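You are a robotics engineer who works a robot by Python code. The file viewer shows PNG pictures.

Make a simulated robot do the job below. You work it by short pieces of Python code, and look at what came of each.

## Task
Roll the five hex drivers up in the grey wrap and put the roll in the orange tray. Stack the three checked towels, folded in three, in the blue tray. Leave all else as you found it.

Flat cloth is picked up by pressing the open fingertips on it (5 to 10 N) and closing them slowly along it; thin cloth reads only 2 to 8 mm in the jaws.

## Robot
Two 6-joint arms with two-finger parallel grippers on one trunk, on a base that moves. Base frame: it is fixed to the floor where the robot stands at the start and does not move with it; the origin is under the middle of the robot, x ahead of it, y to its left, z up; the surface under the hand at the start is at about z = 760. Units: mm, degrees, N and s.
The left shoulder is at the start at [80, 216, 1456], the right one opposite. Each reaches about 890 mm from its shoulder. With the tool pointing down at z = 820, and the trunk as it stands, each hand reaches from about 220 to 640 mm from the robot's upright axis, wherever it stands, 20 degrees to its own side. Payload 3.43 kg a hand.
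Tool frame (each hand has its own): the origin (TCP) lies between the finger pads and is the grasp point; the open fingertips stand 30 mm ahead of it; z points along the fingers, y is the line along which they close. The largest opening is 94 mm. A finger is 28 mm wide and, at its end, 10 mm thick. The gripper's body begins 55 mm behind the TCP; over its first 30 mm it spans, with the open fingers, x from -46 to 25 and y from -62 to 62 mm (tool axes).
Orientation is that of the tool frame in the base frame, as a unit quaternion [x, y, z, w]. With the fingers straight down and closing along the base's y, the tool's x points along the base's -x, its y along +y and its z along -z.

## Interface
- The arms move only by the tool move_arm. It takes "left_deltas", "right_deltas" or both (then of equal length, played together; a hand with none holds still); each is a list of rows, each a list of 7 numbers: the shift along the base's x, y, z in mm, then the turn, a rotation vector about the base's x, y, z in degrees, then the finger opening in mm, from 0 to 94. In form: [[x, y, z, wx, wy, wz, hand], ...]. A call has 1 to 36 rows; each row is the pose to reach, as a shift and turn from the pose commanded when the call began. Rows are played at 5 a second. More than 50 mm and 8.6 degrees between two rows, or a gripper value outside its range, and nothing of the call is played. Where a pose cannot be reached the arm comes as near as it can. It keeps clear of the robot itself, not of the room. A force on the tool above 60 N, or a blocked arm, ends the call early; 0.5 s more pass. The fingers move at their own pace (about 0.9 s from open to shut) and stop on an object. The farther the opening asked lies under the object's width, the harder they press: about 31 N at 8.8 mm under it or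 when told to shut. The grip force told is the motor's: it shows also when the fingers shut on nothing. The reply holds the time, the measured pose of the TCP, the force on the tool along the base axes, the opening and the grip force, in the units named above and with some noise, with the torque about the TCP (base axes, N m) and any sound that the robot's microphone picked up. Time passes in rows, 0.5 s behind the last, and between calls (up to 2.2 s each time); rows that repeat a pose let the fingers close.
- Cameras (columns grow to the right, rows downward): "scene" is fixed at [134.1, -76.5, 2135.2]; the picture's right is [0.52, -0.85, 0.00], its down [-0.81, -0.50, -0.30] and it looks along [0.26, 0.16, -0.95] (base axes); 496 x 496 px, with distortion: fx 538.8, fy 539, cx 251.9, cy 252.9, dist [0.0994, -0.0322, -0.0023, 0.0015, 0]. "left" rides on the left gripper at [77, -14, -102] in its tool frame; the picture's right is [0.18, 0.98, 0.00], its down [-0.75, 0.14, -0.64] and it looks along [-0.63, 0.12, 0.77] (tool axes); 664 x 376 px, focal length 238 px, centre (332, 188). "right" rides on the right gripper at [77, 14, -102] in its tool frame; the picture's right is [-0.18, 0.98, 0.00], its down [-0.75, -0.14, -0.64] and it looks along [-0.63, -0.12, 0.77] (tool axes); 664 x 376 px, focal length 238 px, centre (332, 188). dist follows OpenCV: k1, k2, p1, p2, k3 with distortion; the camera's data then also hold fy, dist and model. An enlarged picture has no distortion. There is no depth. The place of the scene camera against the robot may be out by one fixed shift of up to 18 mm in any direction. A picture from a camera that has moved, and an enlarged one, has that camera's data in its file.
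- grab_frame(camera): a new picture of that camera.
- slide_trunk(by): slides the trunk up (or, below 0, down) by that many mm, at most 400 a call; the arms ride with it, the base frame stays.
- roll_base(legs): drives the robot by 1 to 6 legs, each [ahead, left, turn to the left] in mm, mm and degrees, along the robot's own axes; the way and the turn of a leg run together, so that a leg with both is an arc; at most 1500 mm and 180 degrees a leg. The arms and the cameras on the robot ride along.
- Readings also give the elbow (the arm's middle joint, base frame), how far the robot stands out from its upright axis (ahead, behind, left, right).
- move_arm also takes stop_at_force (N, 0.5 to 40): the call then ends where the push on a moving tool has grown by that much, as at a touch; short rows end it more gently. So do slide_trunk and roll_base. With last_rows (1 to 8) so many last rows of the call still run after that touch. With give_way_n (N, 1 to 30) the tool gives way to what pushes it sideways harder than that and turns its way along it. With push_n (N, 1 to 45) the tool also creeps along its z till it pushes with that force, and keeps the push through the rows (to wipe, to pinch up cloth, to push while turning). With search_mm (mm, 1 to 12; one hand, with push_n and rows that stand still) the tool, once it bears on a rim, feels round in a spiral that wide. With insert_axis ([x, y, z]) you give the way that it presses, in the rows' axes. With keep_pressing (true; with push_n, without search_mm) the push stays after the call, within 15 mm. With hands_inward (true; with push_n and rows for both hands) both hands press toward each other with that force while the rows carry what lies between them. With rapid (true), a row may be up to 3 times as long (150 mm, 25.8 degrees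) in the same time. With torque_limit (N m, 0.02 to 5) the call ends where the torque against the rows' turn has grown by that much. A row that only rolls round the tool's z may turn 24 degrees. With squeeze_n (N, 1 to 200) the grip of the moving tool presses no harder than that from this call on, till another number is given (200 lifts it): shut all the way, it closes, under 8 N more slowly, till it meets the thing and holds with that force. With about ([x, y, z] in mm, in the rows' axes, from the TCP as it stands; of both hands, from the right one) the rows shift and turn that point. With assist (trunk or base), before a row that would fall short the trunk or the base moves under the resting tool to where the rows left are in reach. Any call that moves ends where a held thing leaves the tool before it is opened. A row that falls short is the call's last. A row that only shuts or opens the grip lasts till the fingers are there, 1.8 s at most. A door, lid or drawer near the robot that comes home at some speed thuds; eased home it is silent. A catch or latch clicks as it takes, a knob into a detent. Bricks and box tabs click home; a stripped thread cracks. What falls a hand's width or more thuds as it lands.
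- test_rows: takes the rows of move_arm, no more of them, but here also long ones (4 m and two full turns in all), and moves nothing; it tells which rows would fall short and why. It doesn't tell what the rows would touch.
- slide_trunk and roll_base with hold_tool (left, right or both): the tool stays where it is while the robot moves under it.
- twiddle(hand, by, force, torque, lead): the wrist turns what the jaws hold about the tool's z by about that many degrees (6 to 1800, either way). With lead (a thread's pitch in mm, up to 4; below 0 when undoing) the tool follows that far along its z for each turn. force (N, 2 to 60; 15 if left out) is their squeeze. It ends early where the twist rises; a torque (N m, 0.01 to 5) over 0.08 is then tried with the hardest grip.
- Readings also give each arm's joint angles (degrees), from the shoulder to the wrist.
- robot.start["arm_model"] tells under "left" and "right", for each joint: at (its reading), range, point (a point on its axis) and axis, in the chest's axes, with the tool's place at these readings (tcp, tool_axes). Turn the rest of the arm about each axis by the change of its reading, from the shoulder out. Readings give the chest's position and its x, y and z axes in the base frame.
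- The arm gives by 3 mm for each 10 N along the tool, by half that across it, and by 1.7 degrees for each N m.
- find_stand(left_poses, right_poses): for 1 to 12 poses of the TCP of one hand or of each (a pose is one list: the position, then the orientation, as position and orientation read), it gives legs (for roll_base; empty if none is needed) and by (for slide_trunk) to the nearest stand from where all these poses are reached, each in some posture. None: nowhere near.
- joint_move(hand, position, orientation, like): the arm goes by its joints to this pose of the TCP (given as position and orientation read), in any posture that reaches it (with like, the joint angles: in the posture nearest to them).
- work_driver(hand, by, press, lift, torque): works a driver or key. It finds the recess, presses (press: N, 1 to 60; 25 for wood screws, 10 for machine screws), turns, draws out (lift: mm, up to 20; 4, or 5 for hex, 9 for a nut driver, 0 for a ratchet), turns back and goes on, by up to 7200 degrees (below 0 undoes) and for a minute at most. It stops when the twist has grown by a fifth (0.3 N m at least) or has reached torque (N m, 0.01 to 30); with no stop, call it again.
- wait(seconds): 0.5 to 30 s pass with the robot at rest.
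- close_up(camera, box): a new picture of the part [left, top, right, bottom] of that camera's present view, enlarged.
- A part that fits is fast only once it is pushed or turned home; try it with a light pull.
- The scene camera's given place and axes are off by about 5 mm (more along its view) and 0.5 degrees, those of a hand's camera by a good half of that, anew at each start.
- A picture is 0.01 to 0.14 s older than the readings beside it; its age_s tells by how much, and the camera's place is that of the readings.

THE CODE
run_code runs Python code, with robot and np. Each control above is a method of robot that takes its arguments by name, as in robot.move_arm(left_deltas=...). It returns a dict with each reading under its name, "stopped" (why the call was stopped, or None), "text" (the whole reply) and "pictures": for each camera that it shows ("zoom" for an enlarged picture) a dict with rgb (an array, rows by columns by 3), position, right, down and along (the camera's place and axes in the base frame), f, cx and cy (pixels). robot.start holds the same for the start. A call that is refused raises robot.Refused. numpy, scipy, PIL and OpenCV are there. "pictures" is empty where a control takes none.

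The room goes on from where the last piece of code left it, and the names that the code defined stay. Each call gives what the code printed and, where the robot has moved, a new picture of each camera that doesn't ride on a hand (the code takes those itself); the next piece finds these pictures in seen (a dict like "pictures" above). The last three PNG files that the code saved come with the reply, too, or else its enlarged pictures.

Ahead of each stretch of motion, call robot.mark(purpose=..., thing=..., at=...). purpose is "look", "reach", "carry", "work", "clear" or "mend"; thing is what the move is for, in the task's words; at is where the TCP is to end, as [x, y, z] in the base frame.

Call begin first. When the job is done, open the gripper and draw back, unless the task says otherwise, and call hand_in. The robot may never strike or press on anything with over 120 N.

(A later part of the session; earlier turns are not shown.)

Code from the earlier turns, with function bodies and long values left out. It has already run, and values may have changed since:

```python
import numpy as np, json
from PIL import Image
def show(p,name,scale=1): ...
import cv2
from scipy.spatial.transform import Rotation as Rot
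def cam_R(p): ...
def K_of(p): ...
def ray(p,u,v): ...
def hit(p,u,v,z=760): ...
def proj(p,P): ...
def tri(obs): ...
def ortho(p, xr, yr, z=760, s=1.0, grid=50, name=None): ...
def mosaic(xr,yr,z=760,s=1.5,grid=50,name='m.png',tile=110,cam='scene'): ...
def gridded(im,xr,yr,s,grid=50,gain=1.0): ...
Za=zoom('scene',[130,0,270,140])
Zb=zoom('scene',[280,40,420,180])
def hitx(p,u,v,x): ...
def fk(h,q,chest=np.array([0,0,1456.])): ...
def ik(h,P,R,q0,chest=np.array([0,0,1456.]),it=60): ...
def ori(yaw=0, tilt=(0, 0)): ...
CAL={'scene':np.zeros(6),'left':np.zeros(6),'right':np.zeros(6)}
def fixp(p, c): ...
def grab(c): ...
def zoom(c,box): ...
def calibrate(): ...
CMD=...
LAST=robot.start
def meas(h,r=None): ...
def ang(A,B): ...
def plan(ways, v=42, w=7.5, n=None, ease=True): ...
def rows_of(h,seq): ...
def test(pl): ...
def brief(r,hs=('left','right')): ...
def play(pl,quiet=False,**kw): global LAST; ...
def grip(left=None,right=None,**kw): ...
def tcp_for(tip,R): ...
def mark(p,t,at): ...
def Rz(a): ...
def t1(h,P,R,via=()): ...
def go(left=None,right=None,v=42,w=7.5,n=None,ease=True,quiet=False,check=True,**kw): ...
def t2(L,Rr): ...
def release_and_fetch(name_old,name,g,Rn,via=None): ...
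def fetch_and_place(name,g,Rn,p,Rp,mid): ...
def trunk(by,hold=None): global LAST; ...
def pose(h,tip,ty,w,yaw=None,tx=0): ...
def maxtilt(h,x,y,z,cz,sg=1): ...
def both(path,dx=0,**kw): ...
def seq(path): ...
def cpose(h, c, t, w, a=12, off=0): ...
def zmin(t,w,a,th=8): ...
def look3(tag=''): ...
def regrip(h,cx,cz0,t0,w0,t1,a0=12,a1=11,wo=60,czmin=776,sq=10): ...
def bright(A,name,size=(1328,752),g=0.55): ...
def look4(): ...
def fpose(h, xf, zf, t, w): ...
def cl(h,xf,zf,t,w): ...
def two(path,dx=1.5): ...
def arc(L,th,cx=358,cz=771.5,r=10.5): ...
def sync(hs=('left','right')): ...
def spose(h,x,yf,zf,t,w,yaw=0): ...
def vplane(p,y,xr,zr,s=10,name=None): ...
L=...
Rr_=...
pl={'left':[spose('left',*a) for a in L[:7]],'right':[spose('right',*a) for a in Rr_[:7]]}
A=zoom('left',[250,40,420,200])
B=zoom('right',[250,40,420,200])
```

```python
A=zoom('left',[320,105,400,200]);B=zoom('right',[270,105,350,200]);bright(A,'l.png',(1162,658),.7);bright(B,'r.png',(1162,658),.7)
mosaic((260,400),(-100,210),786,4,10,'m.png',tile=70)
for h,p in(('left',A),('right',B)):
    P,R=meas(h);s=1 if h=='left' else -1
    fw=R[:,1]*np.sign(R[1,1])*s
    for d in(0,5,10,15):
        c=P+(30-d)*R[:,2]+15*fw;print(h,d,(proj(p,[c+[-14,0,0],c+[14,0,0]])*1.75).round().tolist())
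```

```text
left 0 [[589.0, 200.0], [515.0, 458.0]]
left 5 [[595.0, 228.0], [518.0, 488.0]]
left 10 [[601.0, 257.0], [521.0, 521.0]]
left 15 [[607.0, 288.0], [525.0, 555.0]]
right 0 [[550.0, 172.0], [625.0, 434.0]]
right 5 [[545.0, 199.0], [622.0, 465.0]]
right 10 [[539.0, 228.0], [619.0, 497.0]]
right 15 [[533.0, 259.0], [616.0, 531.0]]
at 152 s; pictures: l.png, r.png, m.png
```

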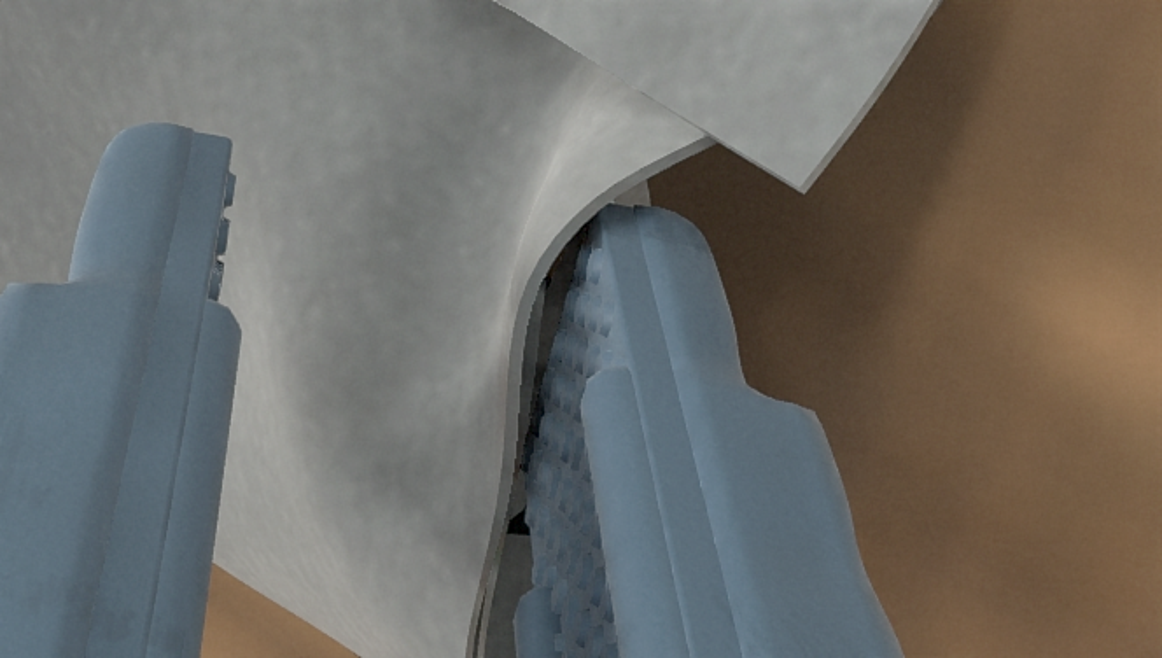

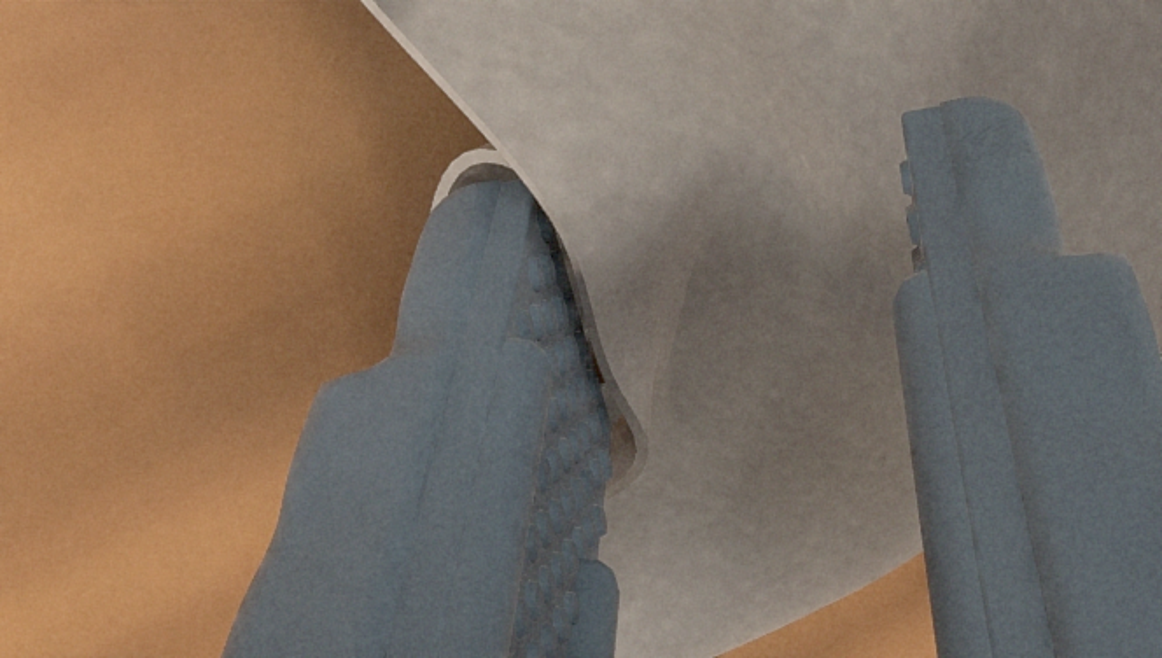

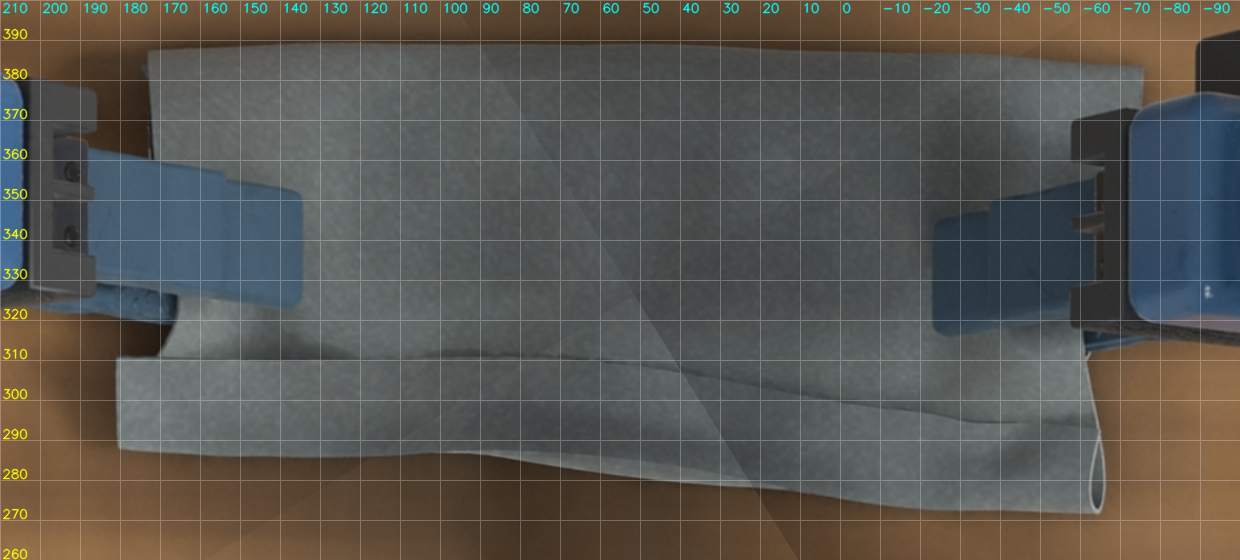

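```python
pl={'left':[spose('left',335,162,783,38,w) for w in (22,12,0,0,0)],'right':[spose('right',329,-53.5,782,38,w) for w in (22,12,0,0,0)]}
r=play(pl,squeeze_n=200)
A=zoom('left',[290,95,400,200]);B=zoom('right',[270,95,380,200]);bright(A,'l.png',(996,564),.7);bright(B,'r.png',(996,564),.7)
```

```text
left [335.1 178.8 807. ] F [ 0.1 -0.9  0.3] w 2.5 g 30.7 q [ 19. -11.   0.  89.  36. -92. -22.]
  right [328.6 -70.9 807. ] F [-0.8  0.7  1.2] w 2.3 g 30.7 q [ -4. -14.   0.  92.  39. -78.  -4.]
  t 153.1 chest z 1433.2 stopped None ["left joints allow a turn about the tool's z of: [150.0, -190.0]", "right joints allow a turn about the tool's z of: [170.0, -160.0]"]
at 153 s; pictures: scene, l.png, r.png
```

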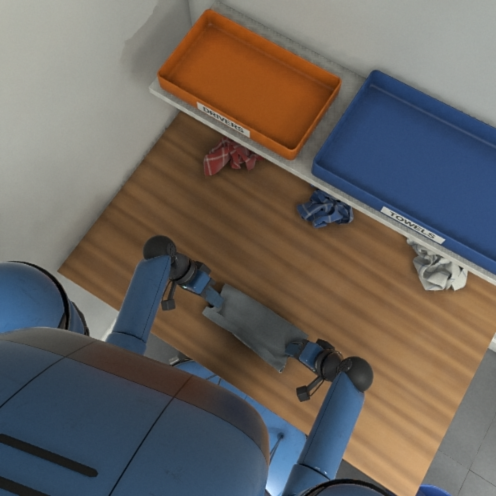

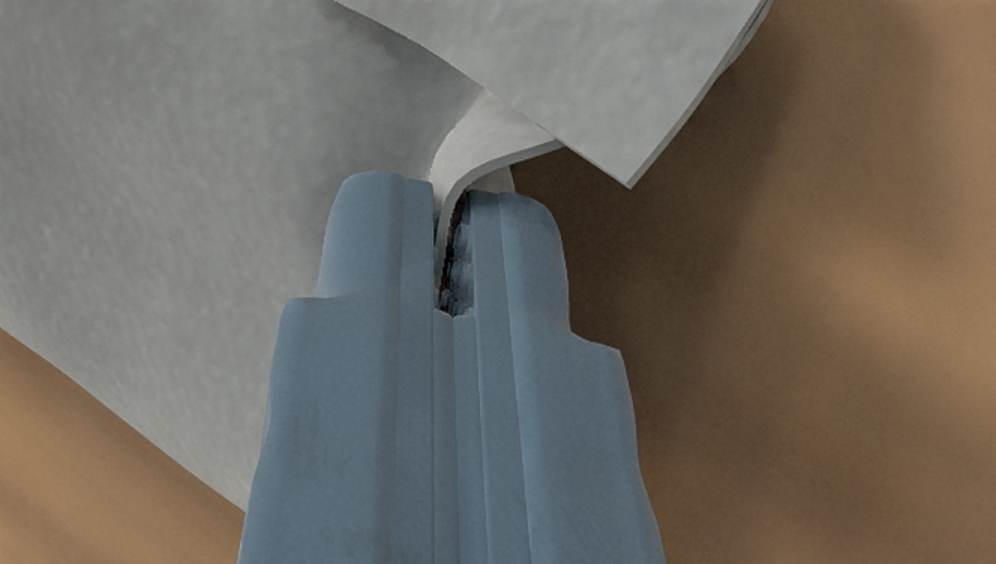

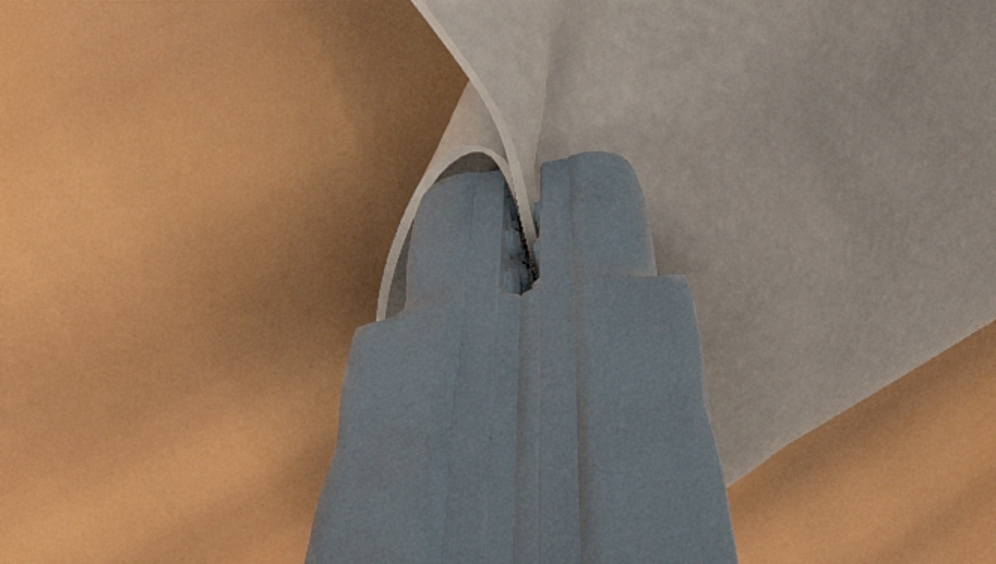

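```python
mark('carry','roll',spose('left',335,162,865,32,0)[0])
r=go(left=[spose('left',336,162,815,37,0),spose('left',336,161.5,868,32,0)],right=[spose('right',333,-53.5,814,37,0),spose('right',334,-53,867,32,0)],v=[8,12])
A=grab('left');B=grab('right');show(A,'l.png',1.8);show(B,'r.png',1.8)
mosaic((260,400),(-100,210),850,4,10,'m.png',tile=70)
```

```text
left [335.9 175.8 893.5] F [ 0.4  0.1 -3.1] w 2.5 g 31.2 q [  15.  -14.    0.  110.   32. -103.  -10.]
  right [333.6 -67.8 893.4] F [-0.2  0.2 -0.8] w 2.3 g 30.6 q [ -9. -16.   0. 111.  31. -90.  11.]
  t 155.4 chest z 1433.1 stopped None ["left joints allow a turn about the tool's z of: [160.0, -180.0]", "right joints allow a turn about the tool's z of: [160.0, -180.0]"]
at 156 s; pictures: scene, l.png, r.png, m.png
```

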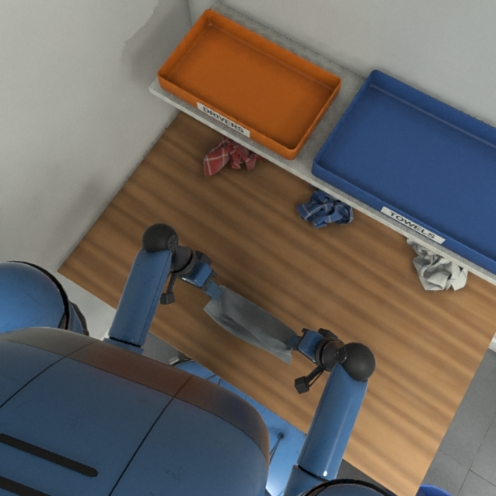

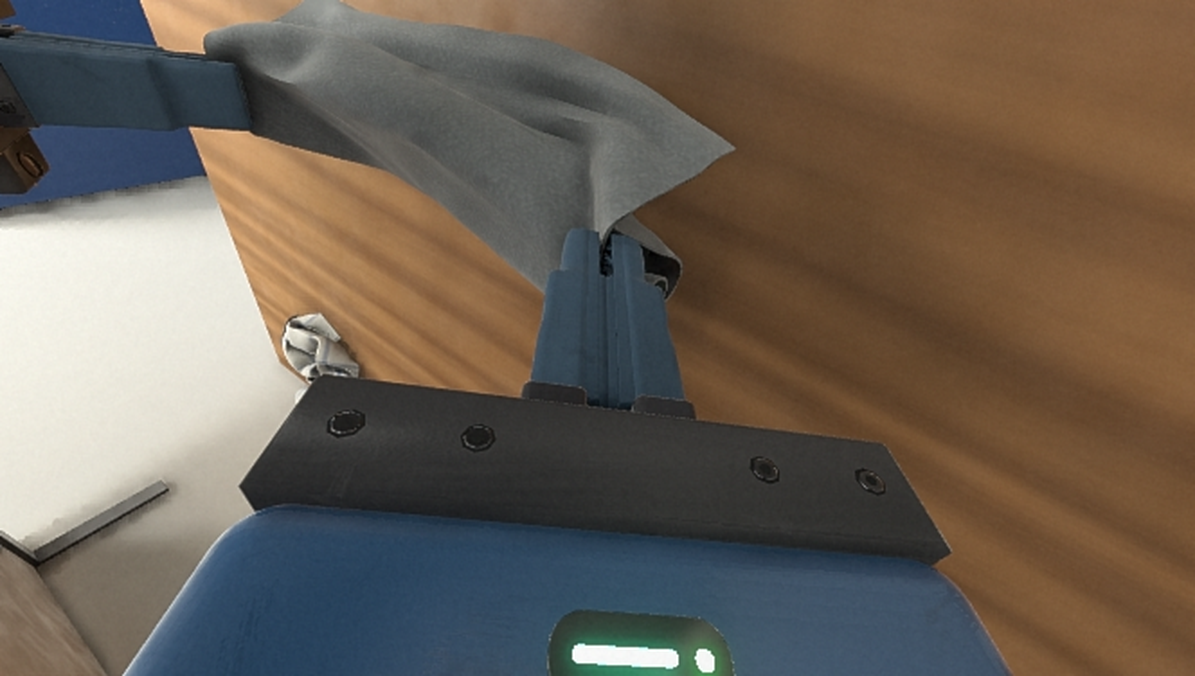

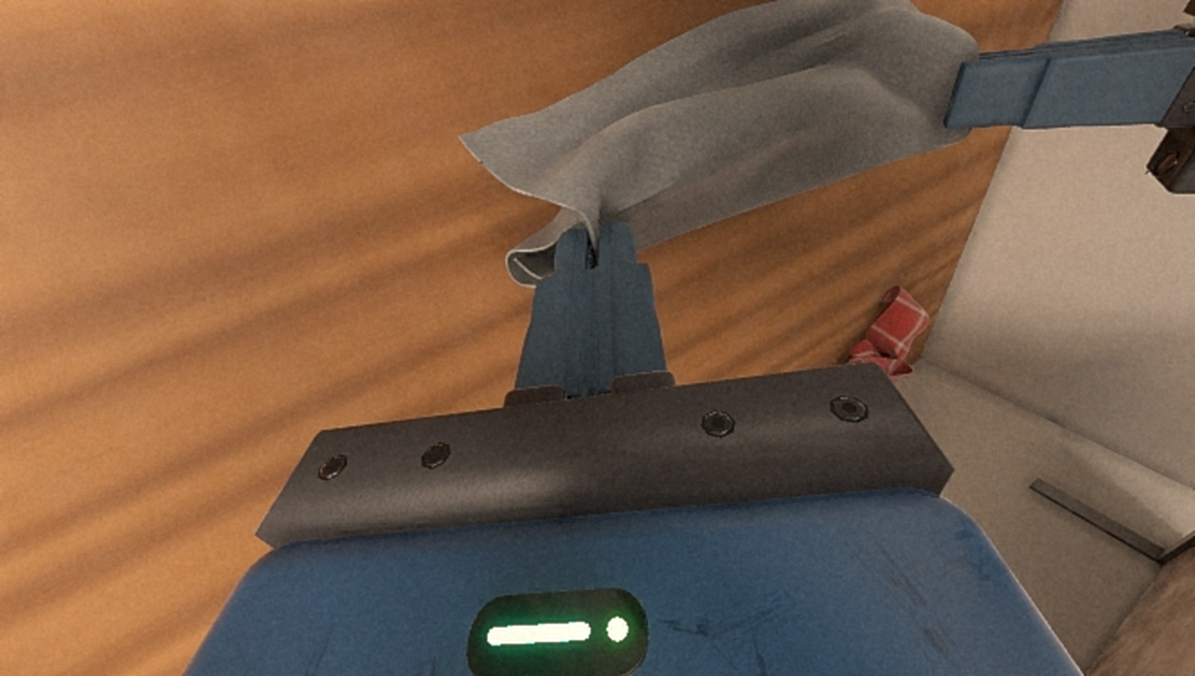

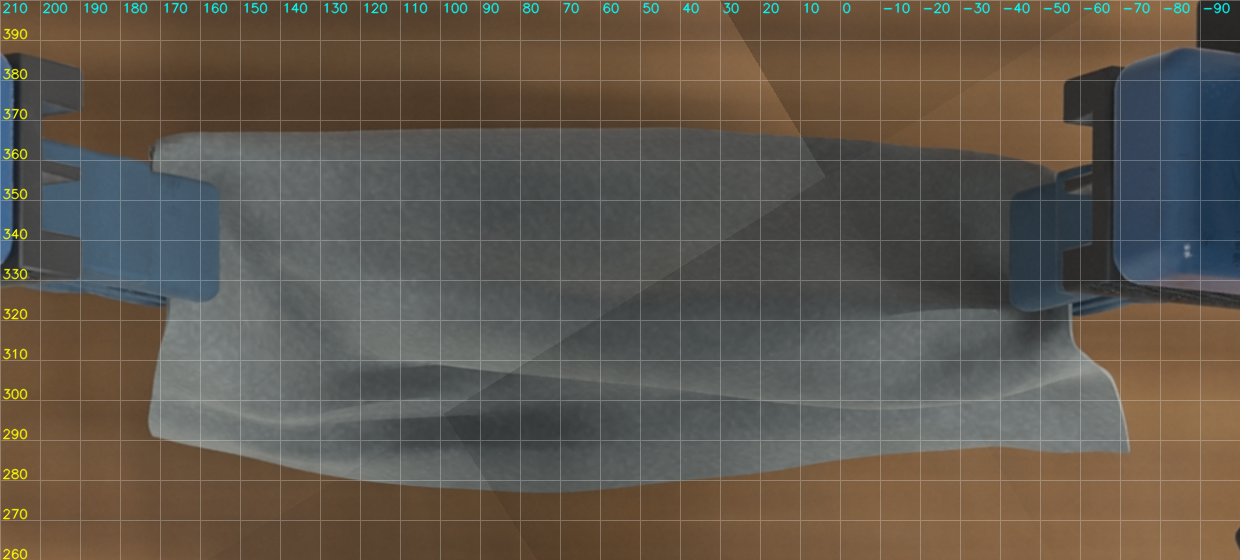

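```python
Fa=fixp(Za,CAL['scene']);Fb=fixp(Zb,CAL['scene'])
print('back edge',hitx(Fa,614/2,5,866),hitx(Fb,608/2,275/2,866))
for z in (1120,):
    a=hit(Fa,133/2,609/2,z);print('shelf front-left',a)
    a=hit(Fb,88/2,842/2,z);print('orange front-right base',a,'rim',hitx(Fb,92/2,777/2,a[0]))
    for n,p,u,v in(('FL',Fa,200,510),('BL',Fa,550,75),('BR',Fb,432,280),('FR',Fb,100,775)): print('orange rim',n,hit(p,u/2,v/2,z+39))
    for n,p,u,v in(('FL',Fb,240,860),('BL',Fb,665,215)): print('blue rim',n,hit(p,u/2,v/2,z+48))
def hpose(h,x,y,z,lean,fw,w=0,yaw=0):
    s=1 if h=='left' else -1
    R=Rot.from_euler('y',-fw,degrees=True).as_matrix()@ori(yaw,(-s*lean,0));return (tcp_for((x,y,z),R),R,w)
ch=np.array([0,0,1509.])
for h,y,leans in(('left',405,(0,10,20)),('right',190,(10,25,35))):
  for lean in leans:
    for fw in (15,30,45):
        o=[]
        for x,z in((440,1280),(750,1280),(680,1145)):
            P,R,_=hpose(h,x,y,z,lean,fw);q,e,pts=ik(h,P,R,LAST[h+'_joint angles'],ch,150)
            o.append(f'e{e:.0f} j2={q[1]:.0f} el={q[3]:.0f} j6={q[5]:.0f} wy={pts[5][1]:.0f} ez={pts[3][2]:.0f}')
        print(h,lean,fw,o)
```

```text
back edge [ 866.  483. 1123.] [ 866.    98.9 1120.9]
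shelf front-left [ 602.5  487.8 1120. ]
orange front-right base [ 617.4  136.7 1120. ] rim [ 617.4  138.3 1157.7]
orange rim FL [ 622.7  469.  1159. ]
orange rim BL [ 808.8  466.7 1159. ]
orange rim BR [ 809.7  135.7 1159. ]
orange rim FR [ 618.5  136.4 1159. ]
blue rim FL [ 611.7   88.2 1168. ]
blue rim BL [ 858.7   86.5 1168. ]
left 0 15 ['e222 j2=36 el=137 j6=-115 wy=399 ez=1239', 'e0 j2=64 el=55 j6=-105 wy=405 ez=1385', 'e0 j2=42 el=74 j6=-102 wy=405 ez=1265']
left 0 30 ['e117 j2=25 el=141 j6=-115 wy=404 ez=1196', 'e0 j2=53 el=75 j6=-99 wy=405 ez=1319', 'e0 j2=32 el=88 j6=-92 wy=405 ez=1223']
left 0 45 ['e15 j2=13 el=145 j6=-115 wy=405 ez=1165', 'e0 j2=43 el=88 j6=-87 wy=405 ez=1268', 'e0 j2=23 el=95 j6=-77 wy=405 ez=1191']
left 10 15 ['e199 j2=37 el=129 j6=-115 wy=453 ez=1240', 'e0 j2=67 el=47 j6=-104 wy=446 ez=1404', 'e0 j2=45 el=69 j6=-103 wy=446 ez=1277']
left 10 30 ['e113 j2=27 el=135 j6=-115 wy=448 ez=1201', 'e0 j2=55 el=70 j6=-99 wy=446 ez=1331', 'e0 j2=35 el=82 j6=-94 wy=446 ez=1233']
left 10 45 ['e25 j2=16 el=139 j6=-115 wy=446 ez=1171', 'e0 j2=45 el=83 j6=-89 wy=446 ez=1279', 'e0 j2=26 el=90 j6=-80 wy=446 ez=1200']
left 20 15 ['e177 j2=37 el=122 j6=-115 wy=499 ez=1240', 'e0 j2=72 el=36 j6=-101 wy=485 ez=1432', 'e0 j2=48 el=61 j6=-103 wy=485 ez=1293']
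left 20 30 ['e106 j2=28 el=128 j6=-115 wy=490 ez=1206', 'e0 j2=58 el=61 j6=-99 wy=485 ez=1348', 'e0 j2=38 el=75 j6=-95 wy=485 ez=1247']
left 20 45 ['e31 j2=19 el=132 j6=-115 wy=486 ez=1178', 'e0 j2=48 el=75 j6=-90 wy=485 ez=1294', 'e0 j2=30 el=83 j6=-84 wy=485 ez=1213']
right 10 15 ['e75 j2=41 el=106 j6=-115 wy=147 ez=1262', 'e22 j2=77 el=27 j6=-83 wy=135 ez=1507', 'e0 j2=60 el=38 j6=-80 wy=149 ez=1360']
right 10 30 ['e24 j2=35 el=113 j6=-115 wy=149 ez=1233', 'e0 j2=69 el=40 j6=-78 wy=149 ez=1413', 'e0 j2=47 el=59 j6=-76 wy=149 ez=1291']
right 10 45 ['e0 j2=28 el=117 j6=-107 wy=149 ez=1205', 'e0 j2=56 el=59 j6=-73 wy=149 ez=1339', 'e0 j2=39 el=69 j6=-66 wy=149 ez=1249']
right 25 15 ['e30 j2=35 el=114 j6=-115 wy=90 ez=1233', 'e4 j2=86 el=4 j6=-67 wy=89 ez=1483', 'e0 j2=52 el=51 j6=-78 wy=91 ez=1314']
right 25 30 ['e0 j2=29 el=121 j6=-112 wy=91 ez=1209', 'e0 j2=62 el=52 j6=-77 wy=91 ez=1369', 'e0 j2=42 el=67 j6=-71 wy=91 ez=1263']
right 25 45 ['e0 j2=21 el=125 j6=-98 wy=91 ez=1185', 'e0 j2=51 el=67 j6=-68 wy=91 ez=1312', 'e0 j2=34 el=75 j6=-59 wy=91 ez=1228']
right 35 15 ['e0 j2=30 el=118 j6=-113 wy=55 ez=1215', 'e0 j2=74 el=27 j6=-74 wy=55 ez=1443', 'e0 j2=48 el=54 j6=-75 wy=55 ez=1296']
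right 35 30 ['e0 j2=24 el=125 j6=-104 wy=55 ez=1194', 'e0 j2=59 el=55 j6=-74 wy=55 ez=1353', 'e0 j2=39 el=68 j6=-67 wy=55 ez=1252']
right 35 45 ['e0 j2=17 el=129 j6=-91 wy=55 ez=1174', 'e0 j2=50 el=68 j6=-65 wy=55 ez=1303', 'e0 j2=32 el=75 j6=-55 wy=55 ez=1221']
at 156 s; pictures: none, as the robot has not moved
```

```python
D=213.0
def hold(x,yc,z,ll,lr,fw): return hpose('left',x+1,yc+D/2,z,ll,fw),hpose('right',x-1,yc-D/2,z,lr,fw)
for h in('left','right'):
    P,R=CMD[h][:2];print(h,P+30*R[:,2])
mark('carry','roll',hold(768,302,1262,10,27,38)[0][0])
trunk(74)
W=[hold(385,110,1020,26,31,14),hold(455,210,1140,17,29,34),hold(500,280,1250,11,28,47),hold(600,302,1285,10,27,45),hold(740,302,1275,10,27,40),hold(766,302,1250,10,27,38)]
pl=plan({'left':[w[0] for w in W],'right':[w[1] for w in W]},v=[26,32,32,30,30,16],w=6)
print(len(pl['left']),test(pl))
def audit(pl,cz=None,step=2):
    ch=np.array([0,0,cz or LAST['chest position'][2]])
    for h,s in pl.items():
        q=LAST[h+'_joint angles'];worst=(1e9,None);wy=-1e9
        for k,(P,R,_) in enumerate(s):
            q,e,pts=ik(h,P,R,q,ch)
            cam=P+R@[77,-14 if h=='left' else 14,-102]
            sp=[(pts[3]+(pts[5]-pts[3])*f,48,'fore') for f in np.linspace(0,1,8)]+[(P-R[:,2]*d,r,'hand') for d,r in((70,58),(110,52),(160,45))]+[(cam,26,'cam')]
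            for c,r,n in sp:
                wy=max(wy,c[1]+r)
                for lo,hi in(((598,-420,1100),(870,490,1122)),((610,-370,1120),(618,90,1169)),((616,135,1120),(624,470,1160)),((0,-600,700),(900,600,760)),((866,-900,0),(900,900,2000))):
                    if hi[2]==760 and c[0]<150: continue
                    d=np.linalg.norm(np.maximum(0,np.maximum(np.array(lo)-c,c-np.array(hi))))-r
                    if d<worst[0]: worst=(round(d),k,n,c.round().tolist(),lo[2])
        print(' ',h,'least clearance',worst,'max y',round(wy))
audit(pl)
```

```text
left [336.  160.2 868.8]
right [334.  -51.7 867.8]
  left [335.5 175.5 967.3] F [ 0.6  0.6 -1.6] w 2.5 g 30.8 q [  15.  -14.    0.  110.   32. -103.  -10.]
  right [333.1 -67.7 967. ] F [-0.1  0.4 -1.2] w 2.3 g 31.0 q [ -9. -16.   0. 111.  31. -90.  11.]
  t 157.9 chest z 1507.0 stopped None []
26 every row is in reach
  left least clearance (102, 25, 'hand', [706.0, 426.0, 1328.0], 0) max y 497
  right least clearance (98, 25, 'hand', [710.0, 150.0, 1320.0], 0) max y 208
at 158 s; pictures: scene
```

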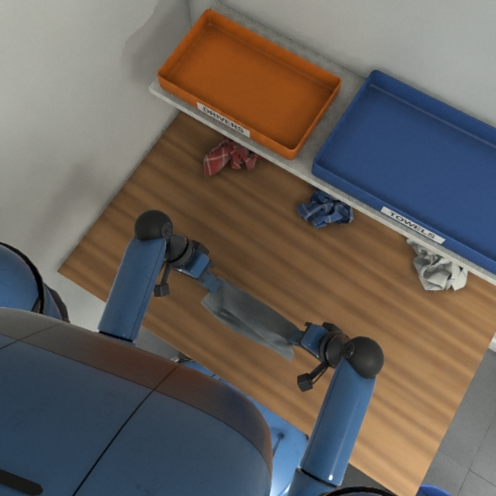

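```python
r=play(pl)
A=grab('left');B=grab('right');show(A,'l.png',1.8);show(B,'r.png',1.8)
mosaic((590,880),(100,500),1124,2.5,20,'m.png',tile=100)
```

```text
left [ 748.8  413.5 1273.2] F [-0.5  0.8 -3.3] w 2.5 g 30.6 q [ 23.  50.   0.  72.  24. -89. -20.]
  right [ 748.7  181.6 1271.8] F [-0.3  0.4  0.5] w 2.3 g 30.9 q [-29.  56.   0.  54.   8. -66.  19.]
  t 164.7 chest z 1506.9 stopped None ["left joints allow a turn about the tool's z of: [150.0, -190.0]", "right joints allow a turn about the tool's z of: [150.0, -190.0]"]
at 165 s; pictures: scene, l.png, r.png, m.png
```

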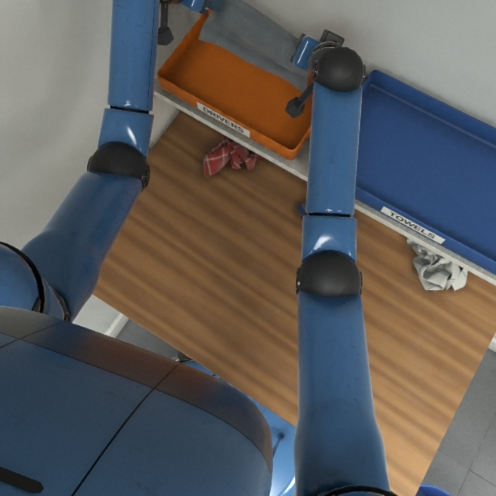

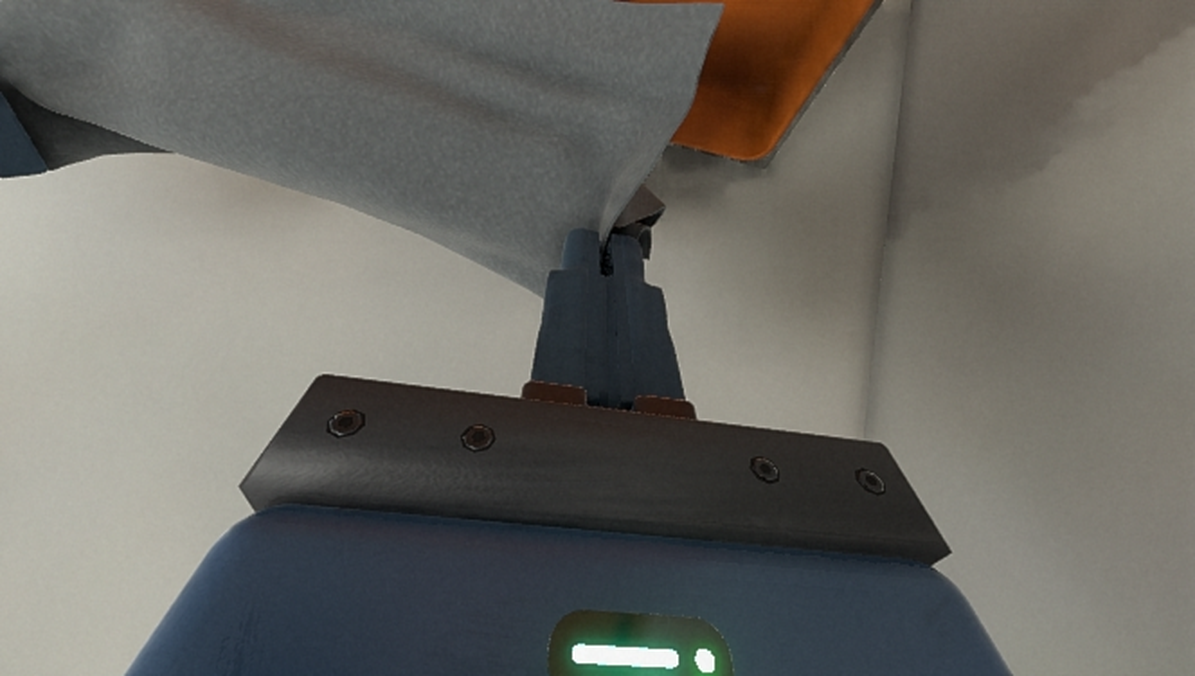

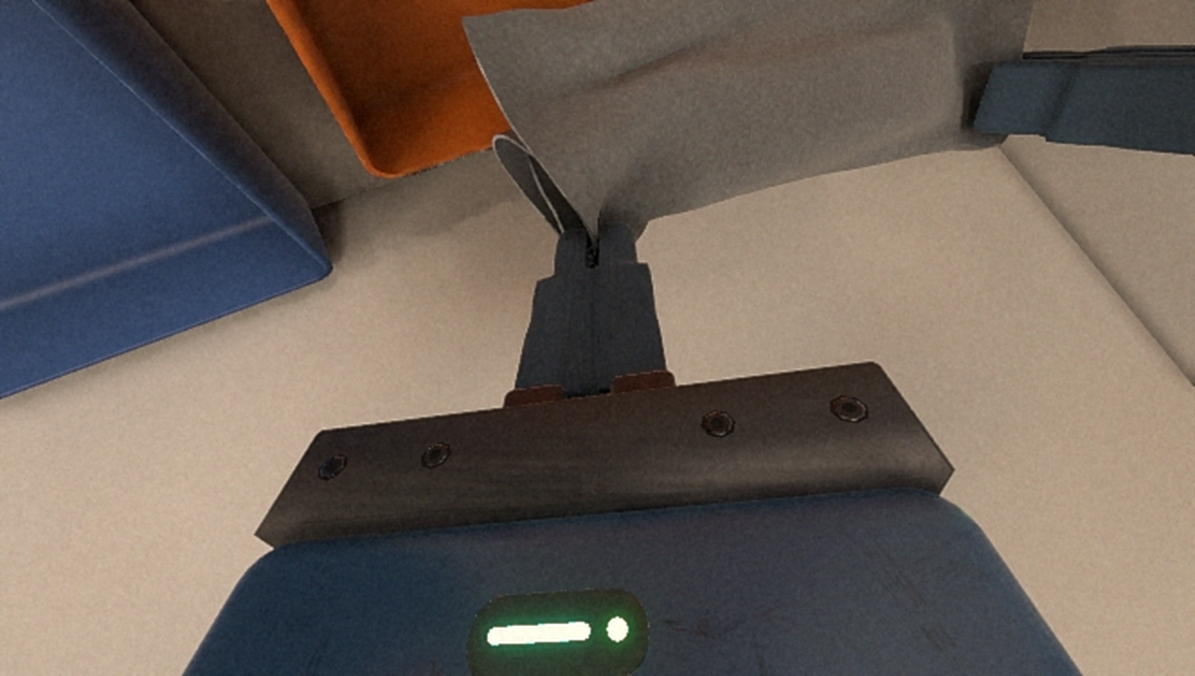

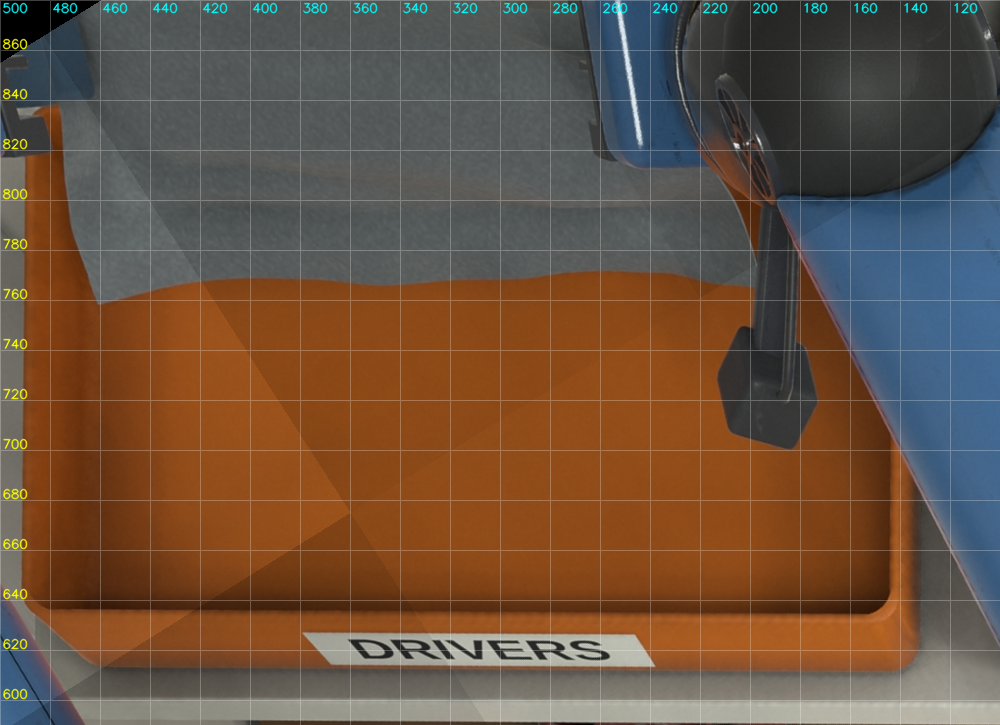

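```python
S=grab('scene')
def tri_s(apparent,p,u,v):
    uu,vv=proj(S,apparent)[0];return tri([(S,uu,vv),(p,u,v)])
print('orange BR',tri([(Fb,432/2,280/2),(B,385/1.8,177/1.8)]))
print('orange BL',tri([(Fa,550/2,73/2),(A,759/1.8,159/1.8)]))
print('blue BL',tri([(Fb,665/2,215/2),(B,331/1.8,270/1.8)]))
print('tail L',tri_s((758,460.5,1124),A,724/1.8,4/1.8))
print('tail R',tri_s((764,197,1124),B,462/1.8,18/1.8))
print('loop R bottom',[hit(B,497/1.8,138/1.8,z) for z in (1180,1190,1200)])
```

```text
orange BR (array([ 819. ,  138.9, 1146.3]), [0.6201525485006335, 0.6201525485004938])
orange BL (array([ 812.8,  469.7, 1154. ]), [0.2055295448950429, 0.20552954489533573])
blue BL (array([ 871.2,   89. , 1151. ]), [0.232833629394661, 0.23283362939463403])
tail L (array([ 716.8,  425.8, 1189.1]), [0.7196909194533784, 0.7196909194535411])
tail R (array([ 735.9,  184.7, 1168.8]), [0.360959326225923, 0.36095932622603505])
loop R bottom [array([ 777.1,  186.8, 1180. ]), array([ 764.9,  183.6, 1190. ]), array([ 752.7,  180.3, 1200. ])]
at 165 s; pictures: none, as the robot has not moved
```

```python
W=[hold(772,302,1215,12,27,37),hold(770,302,1190,14,27,36),hold(745,302,1180,16,27,35),hold(705,302,1170,19,27,33)]
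pl=plan({'left':[w[0] for w in W],'right':[w[1] for w in W]},v=[14,10,10,11],w=6)
print(test(pl));audit(pl)
mark('carry','roll',hold(662,302,1148,22,27,30)[0][0])
r=play(pl)
A=grab('left');B=grab('right');show(A,'l.png',1.8);show(B,'r.png',1.8)
mosaic((590,880),(100,500),1124,2.5,20,'m.png',tile=100)
```

```text
every row is in reach
  left least clearance (36, 12, 'hand', [655.0, 441.0, 1249.0], 1120) max y 533
  right least clearance (32, 12, 'hand', [655.0, 150.0, 1245.0], 1120) max y 208
  left [ 690.6  418.4 1193.9] F [ 1.1  1.1 -1.2] w 2.5 g 31.1 q [ 28.  41.   0.  73.  32. -93. -26.]
  right [ 688.9  181.5 1192.9] F [ 0.2 -0.2  1.6] w 2.3 g 30.6 q [-31.  45.   0.  65.   8. -69.  23.]
  t 168.0 chest z 1506.9 stopped None ["left joints allow a turn about the tool's z of: [140.0, -190.0]", "right joints allow a turn about the tool's z of: [150.0, -190.0]"]
at 168 s; pictures: scene, l.png, r.png, m.png
```

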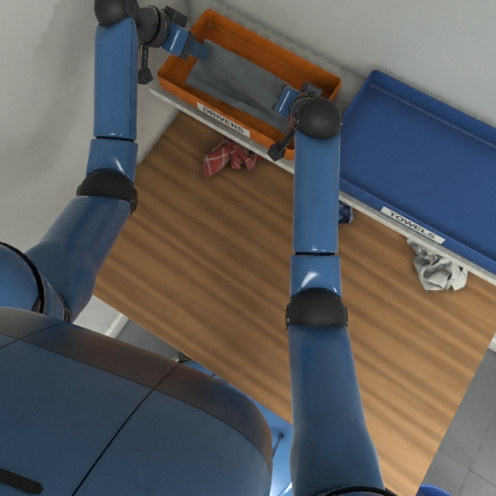

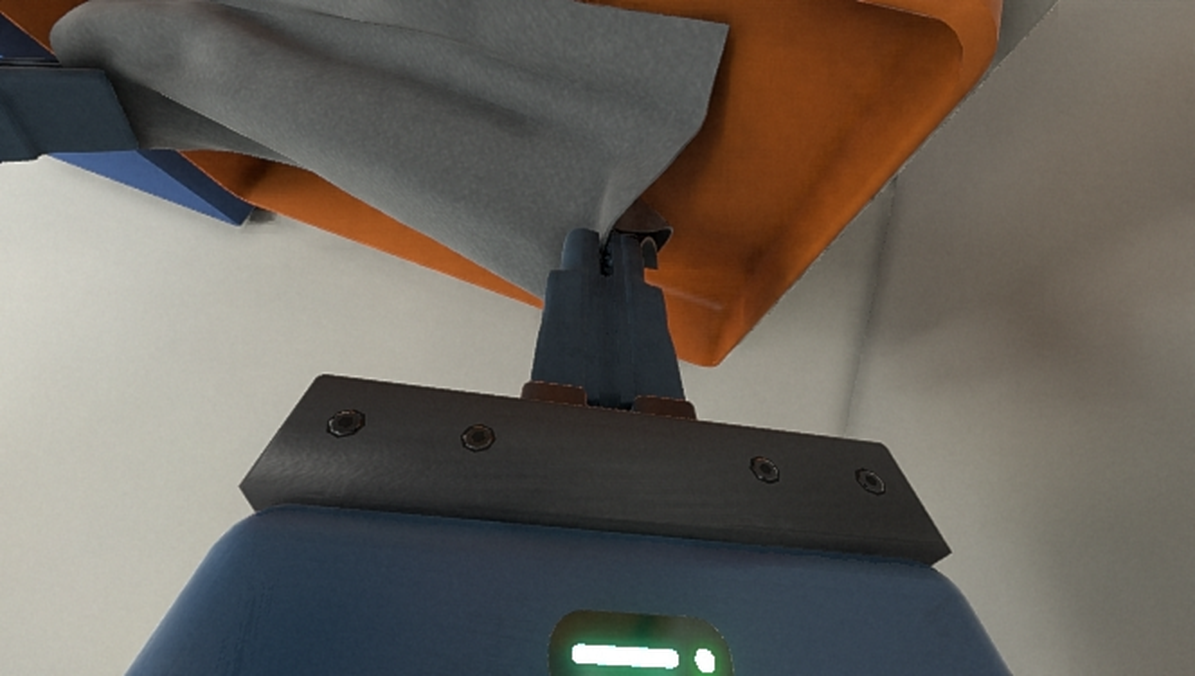

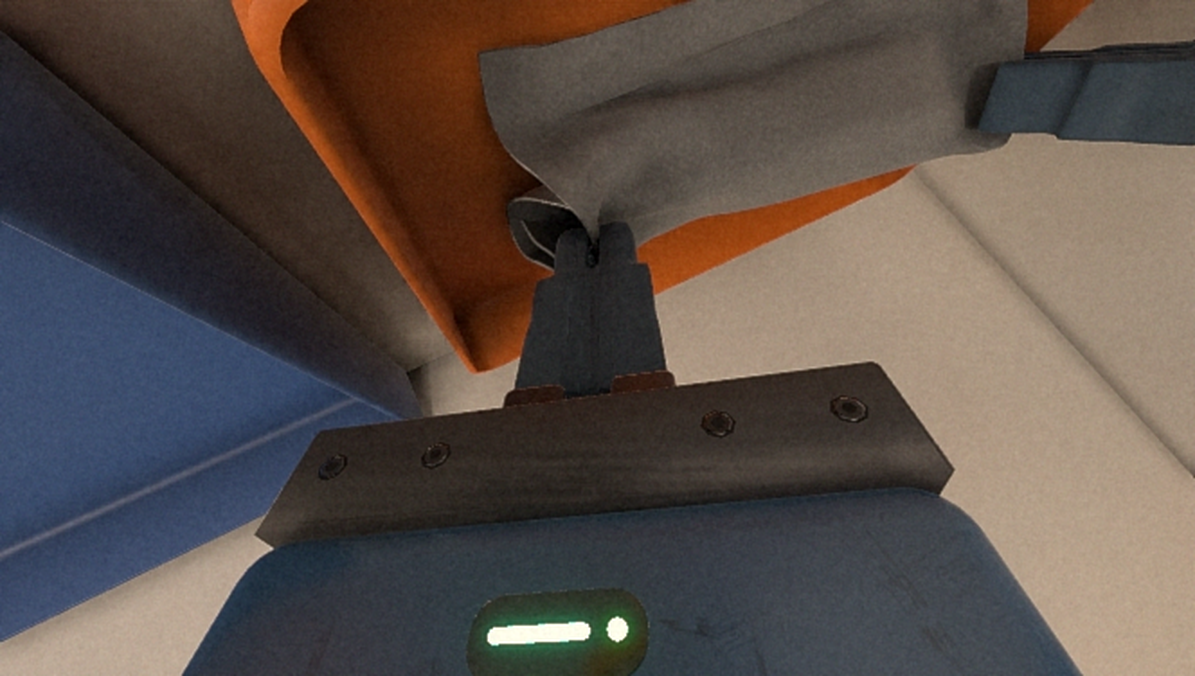

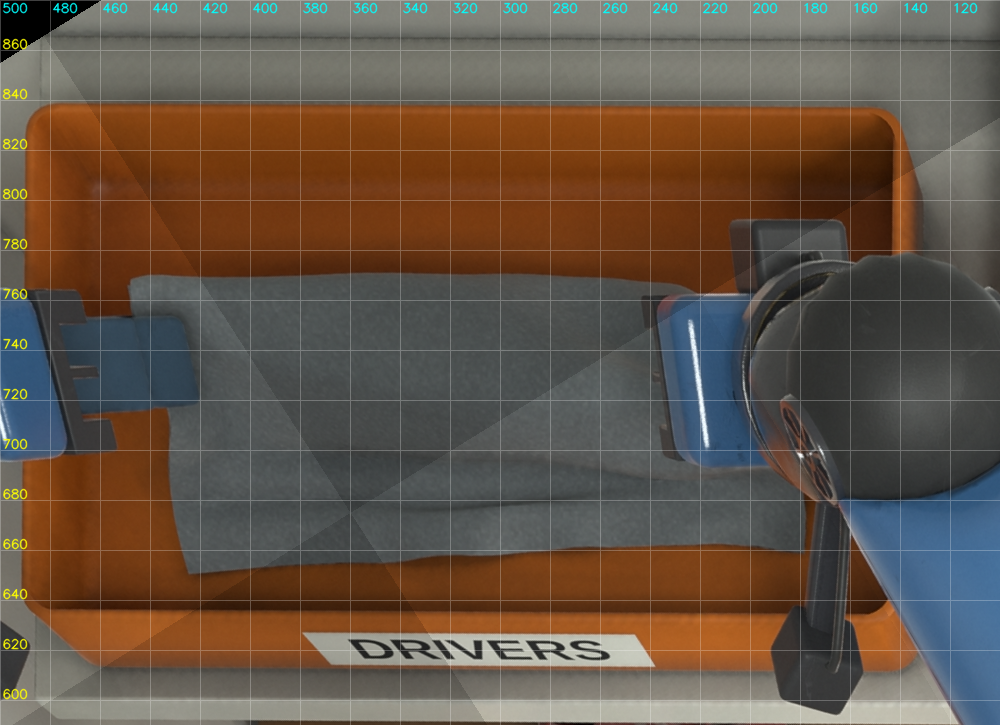

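```python
for xe,fw,lr in((778,22,32),(778,27,32),(778,32,30),(772,25,32)):
    W=[hold(725,302,1172,20,28,33),hold(755,302,1163,21,30,(33+fw)/2),hold(xe,302,1147,22,lr,fw)]
    pl=plan({'left':[w[0] for w in W],'right':[w[1] for w in W]},v=10,w=6)
    print(xe,fw,lr,test(pl)[:160]);audit(pl)
```

```text
778 22 32 left hand would fall short: row 9, 10 (row 9: the arm is stretched; short by 5.0 mm and 1.0 degrees; the last pose is in reach with the trunk moved by -100.0 mm
  left least clearance (39, 0, 'hand', [660.0, 441.0, 1250.0], 1120) max y 543
  right least clearance (35, 0, 'hand', [661.0, 150.0, 1246.0], 1120) max y 208
778 27 32 right hand would fall short: row 9, 10 (row 9: the arm is stretched; short by 5.0 mm and 1.0 degrees; the last pose is in reach with the trunk moved by -50.0 mm
  left least clearance (39, 0, 'hand', [660.0, 441.0, 1250.0], 1120) max y 545
  right least clearance (35, 0, 'hand', [661.0, 150.0, 1246.0], 1120) max y 208
778 32 30 every row is in reach
  left least clearance (33, 9, 'cam', [646.0, 445.0, 1214.0], 1120) max y 545
  right least clearance (28, 9, 'cam', [647.0, 142.0, 1209.0], 1120) max y 208
772 25 32 right hand would fall short: row 8, 9 (row 8: the arm is stretched; short by 4.0 mm and 1.0 degrees; the last pose is in reach with the trunk moved by -50.0 mm;
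  left least clearance (39, 0, 'hand', [660.0, 442.0, 1250.0], 1120) max y 545
  right least clearance (35, 0, 'hand', [661.0, 150.0, 1246.0], 1120) max y 208
at 168 s; pictures: scene
```

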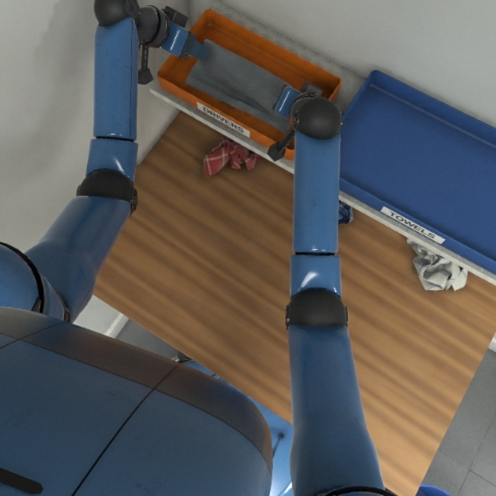

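```python
W=[hold(725,302,1172,19,28,33),hold(755,302,1163,20,29,33),hold(778,302,1148,20,30,32)]
mark('carry','roll',W[-1][0][0])
r=go(left=[w[0] for w in W],right=[w[1] for w in W],v=10,w=6)
A=grab('left');B=grab('right');show(A,'l.png',1.8);show(B,'r.png',1.8)
mosaic((590,880),(100,500),1135,2.5,20,'m.png',tile=100)
```

```text
left [ 763.3  419.3 1172.4] F [ 0.2  0.3 -0.3] w 2.5 g 31.0 q [ 25.  56.   0.  40.  32. -78. -32.]
  right [ 762.7  180.1 1171.5] F [-1.1 -0.5  1.3] w 2.3 g 31.1 q [-27.  64.   0.  21.  19. -46.  10.]
  t 170.7 chest z 1506.9 stopped None ["left joints allow a turn about the tool's z of: [140.0, -200.0]", "right joints allow a turn about the tool's z of: [160.0, -180.0]"]
at 172 s; pictures: scene, l.png, r.png, m.png
```

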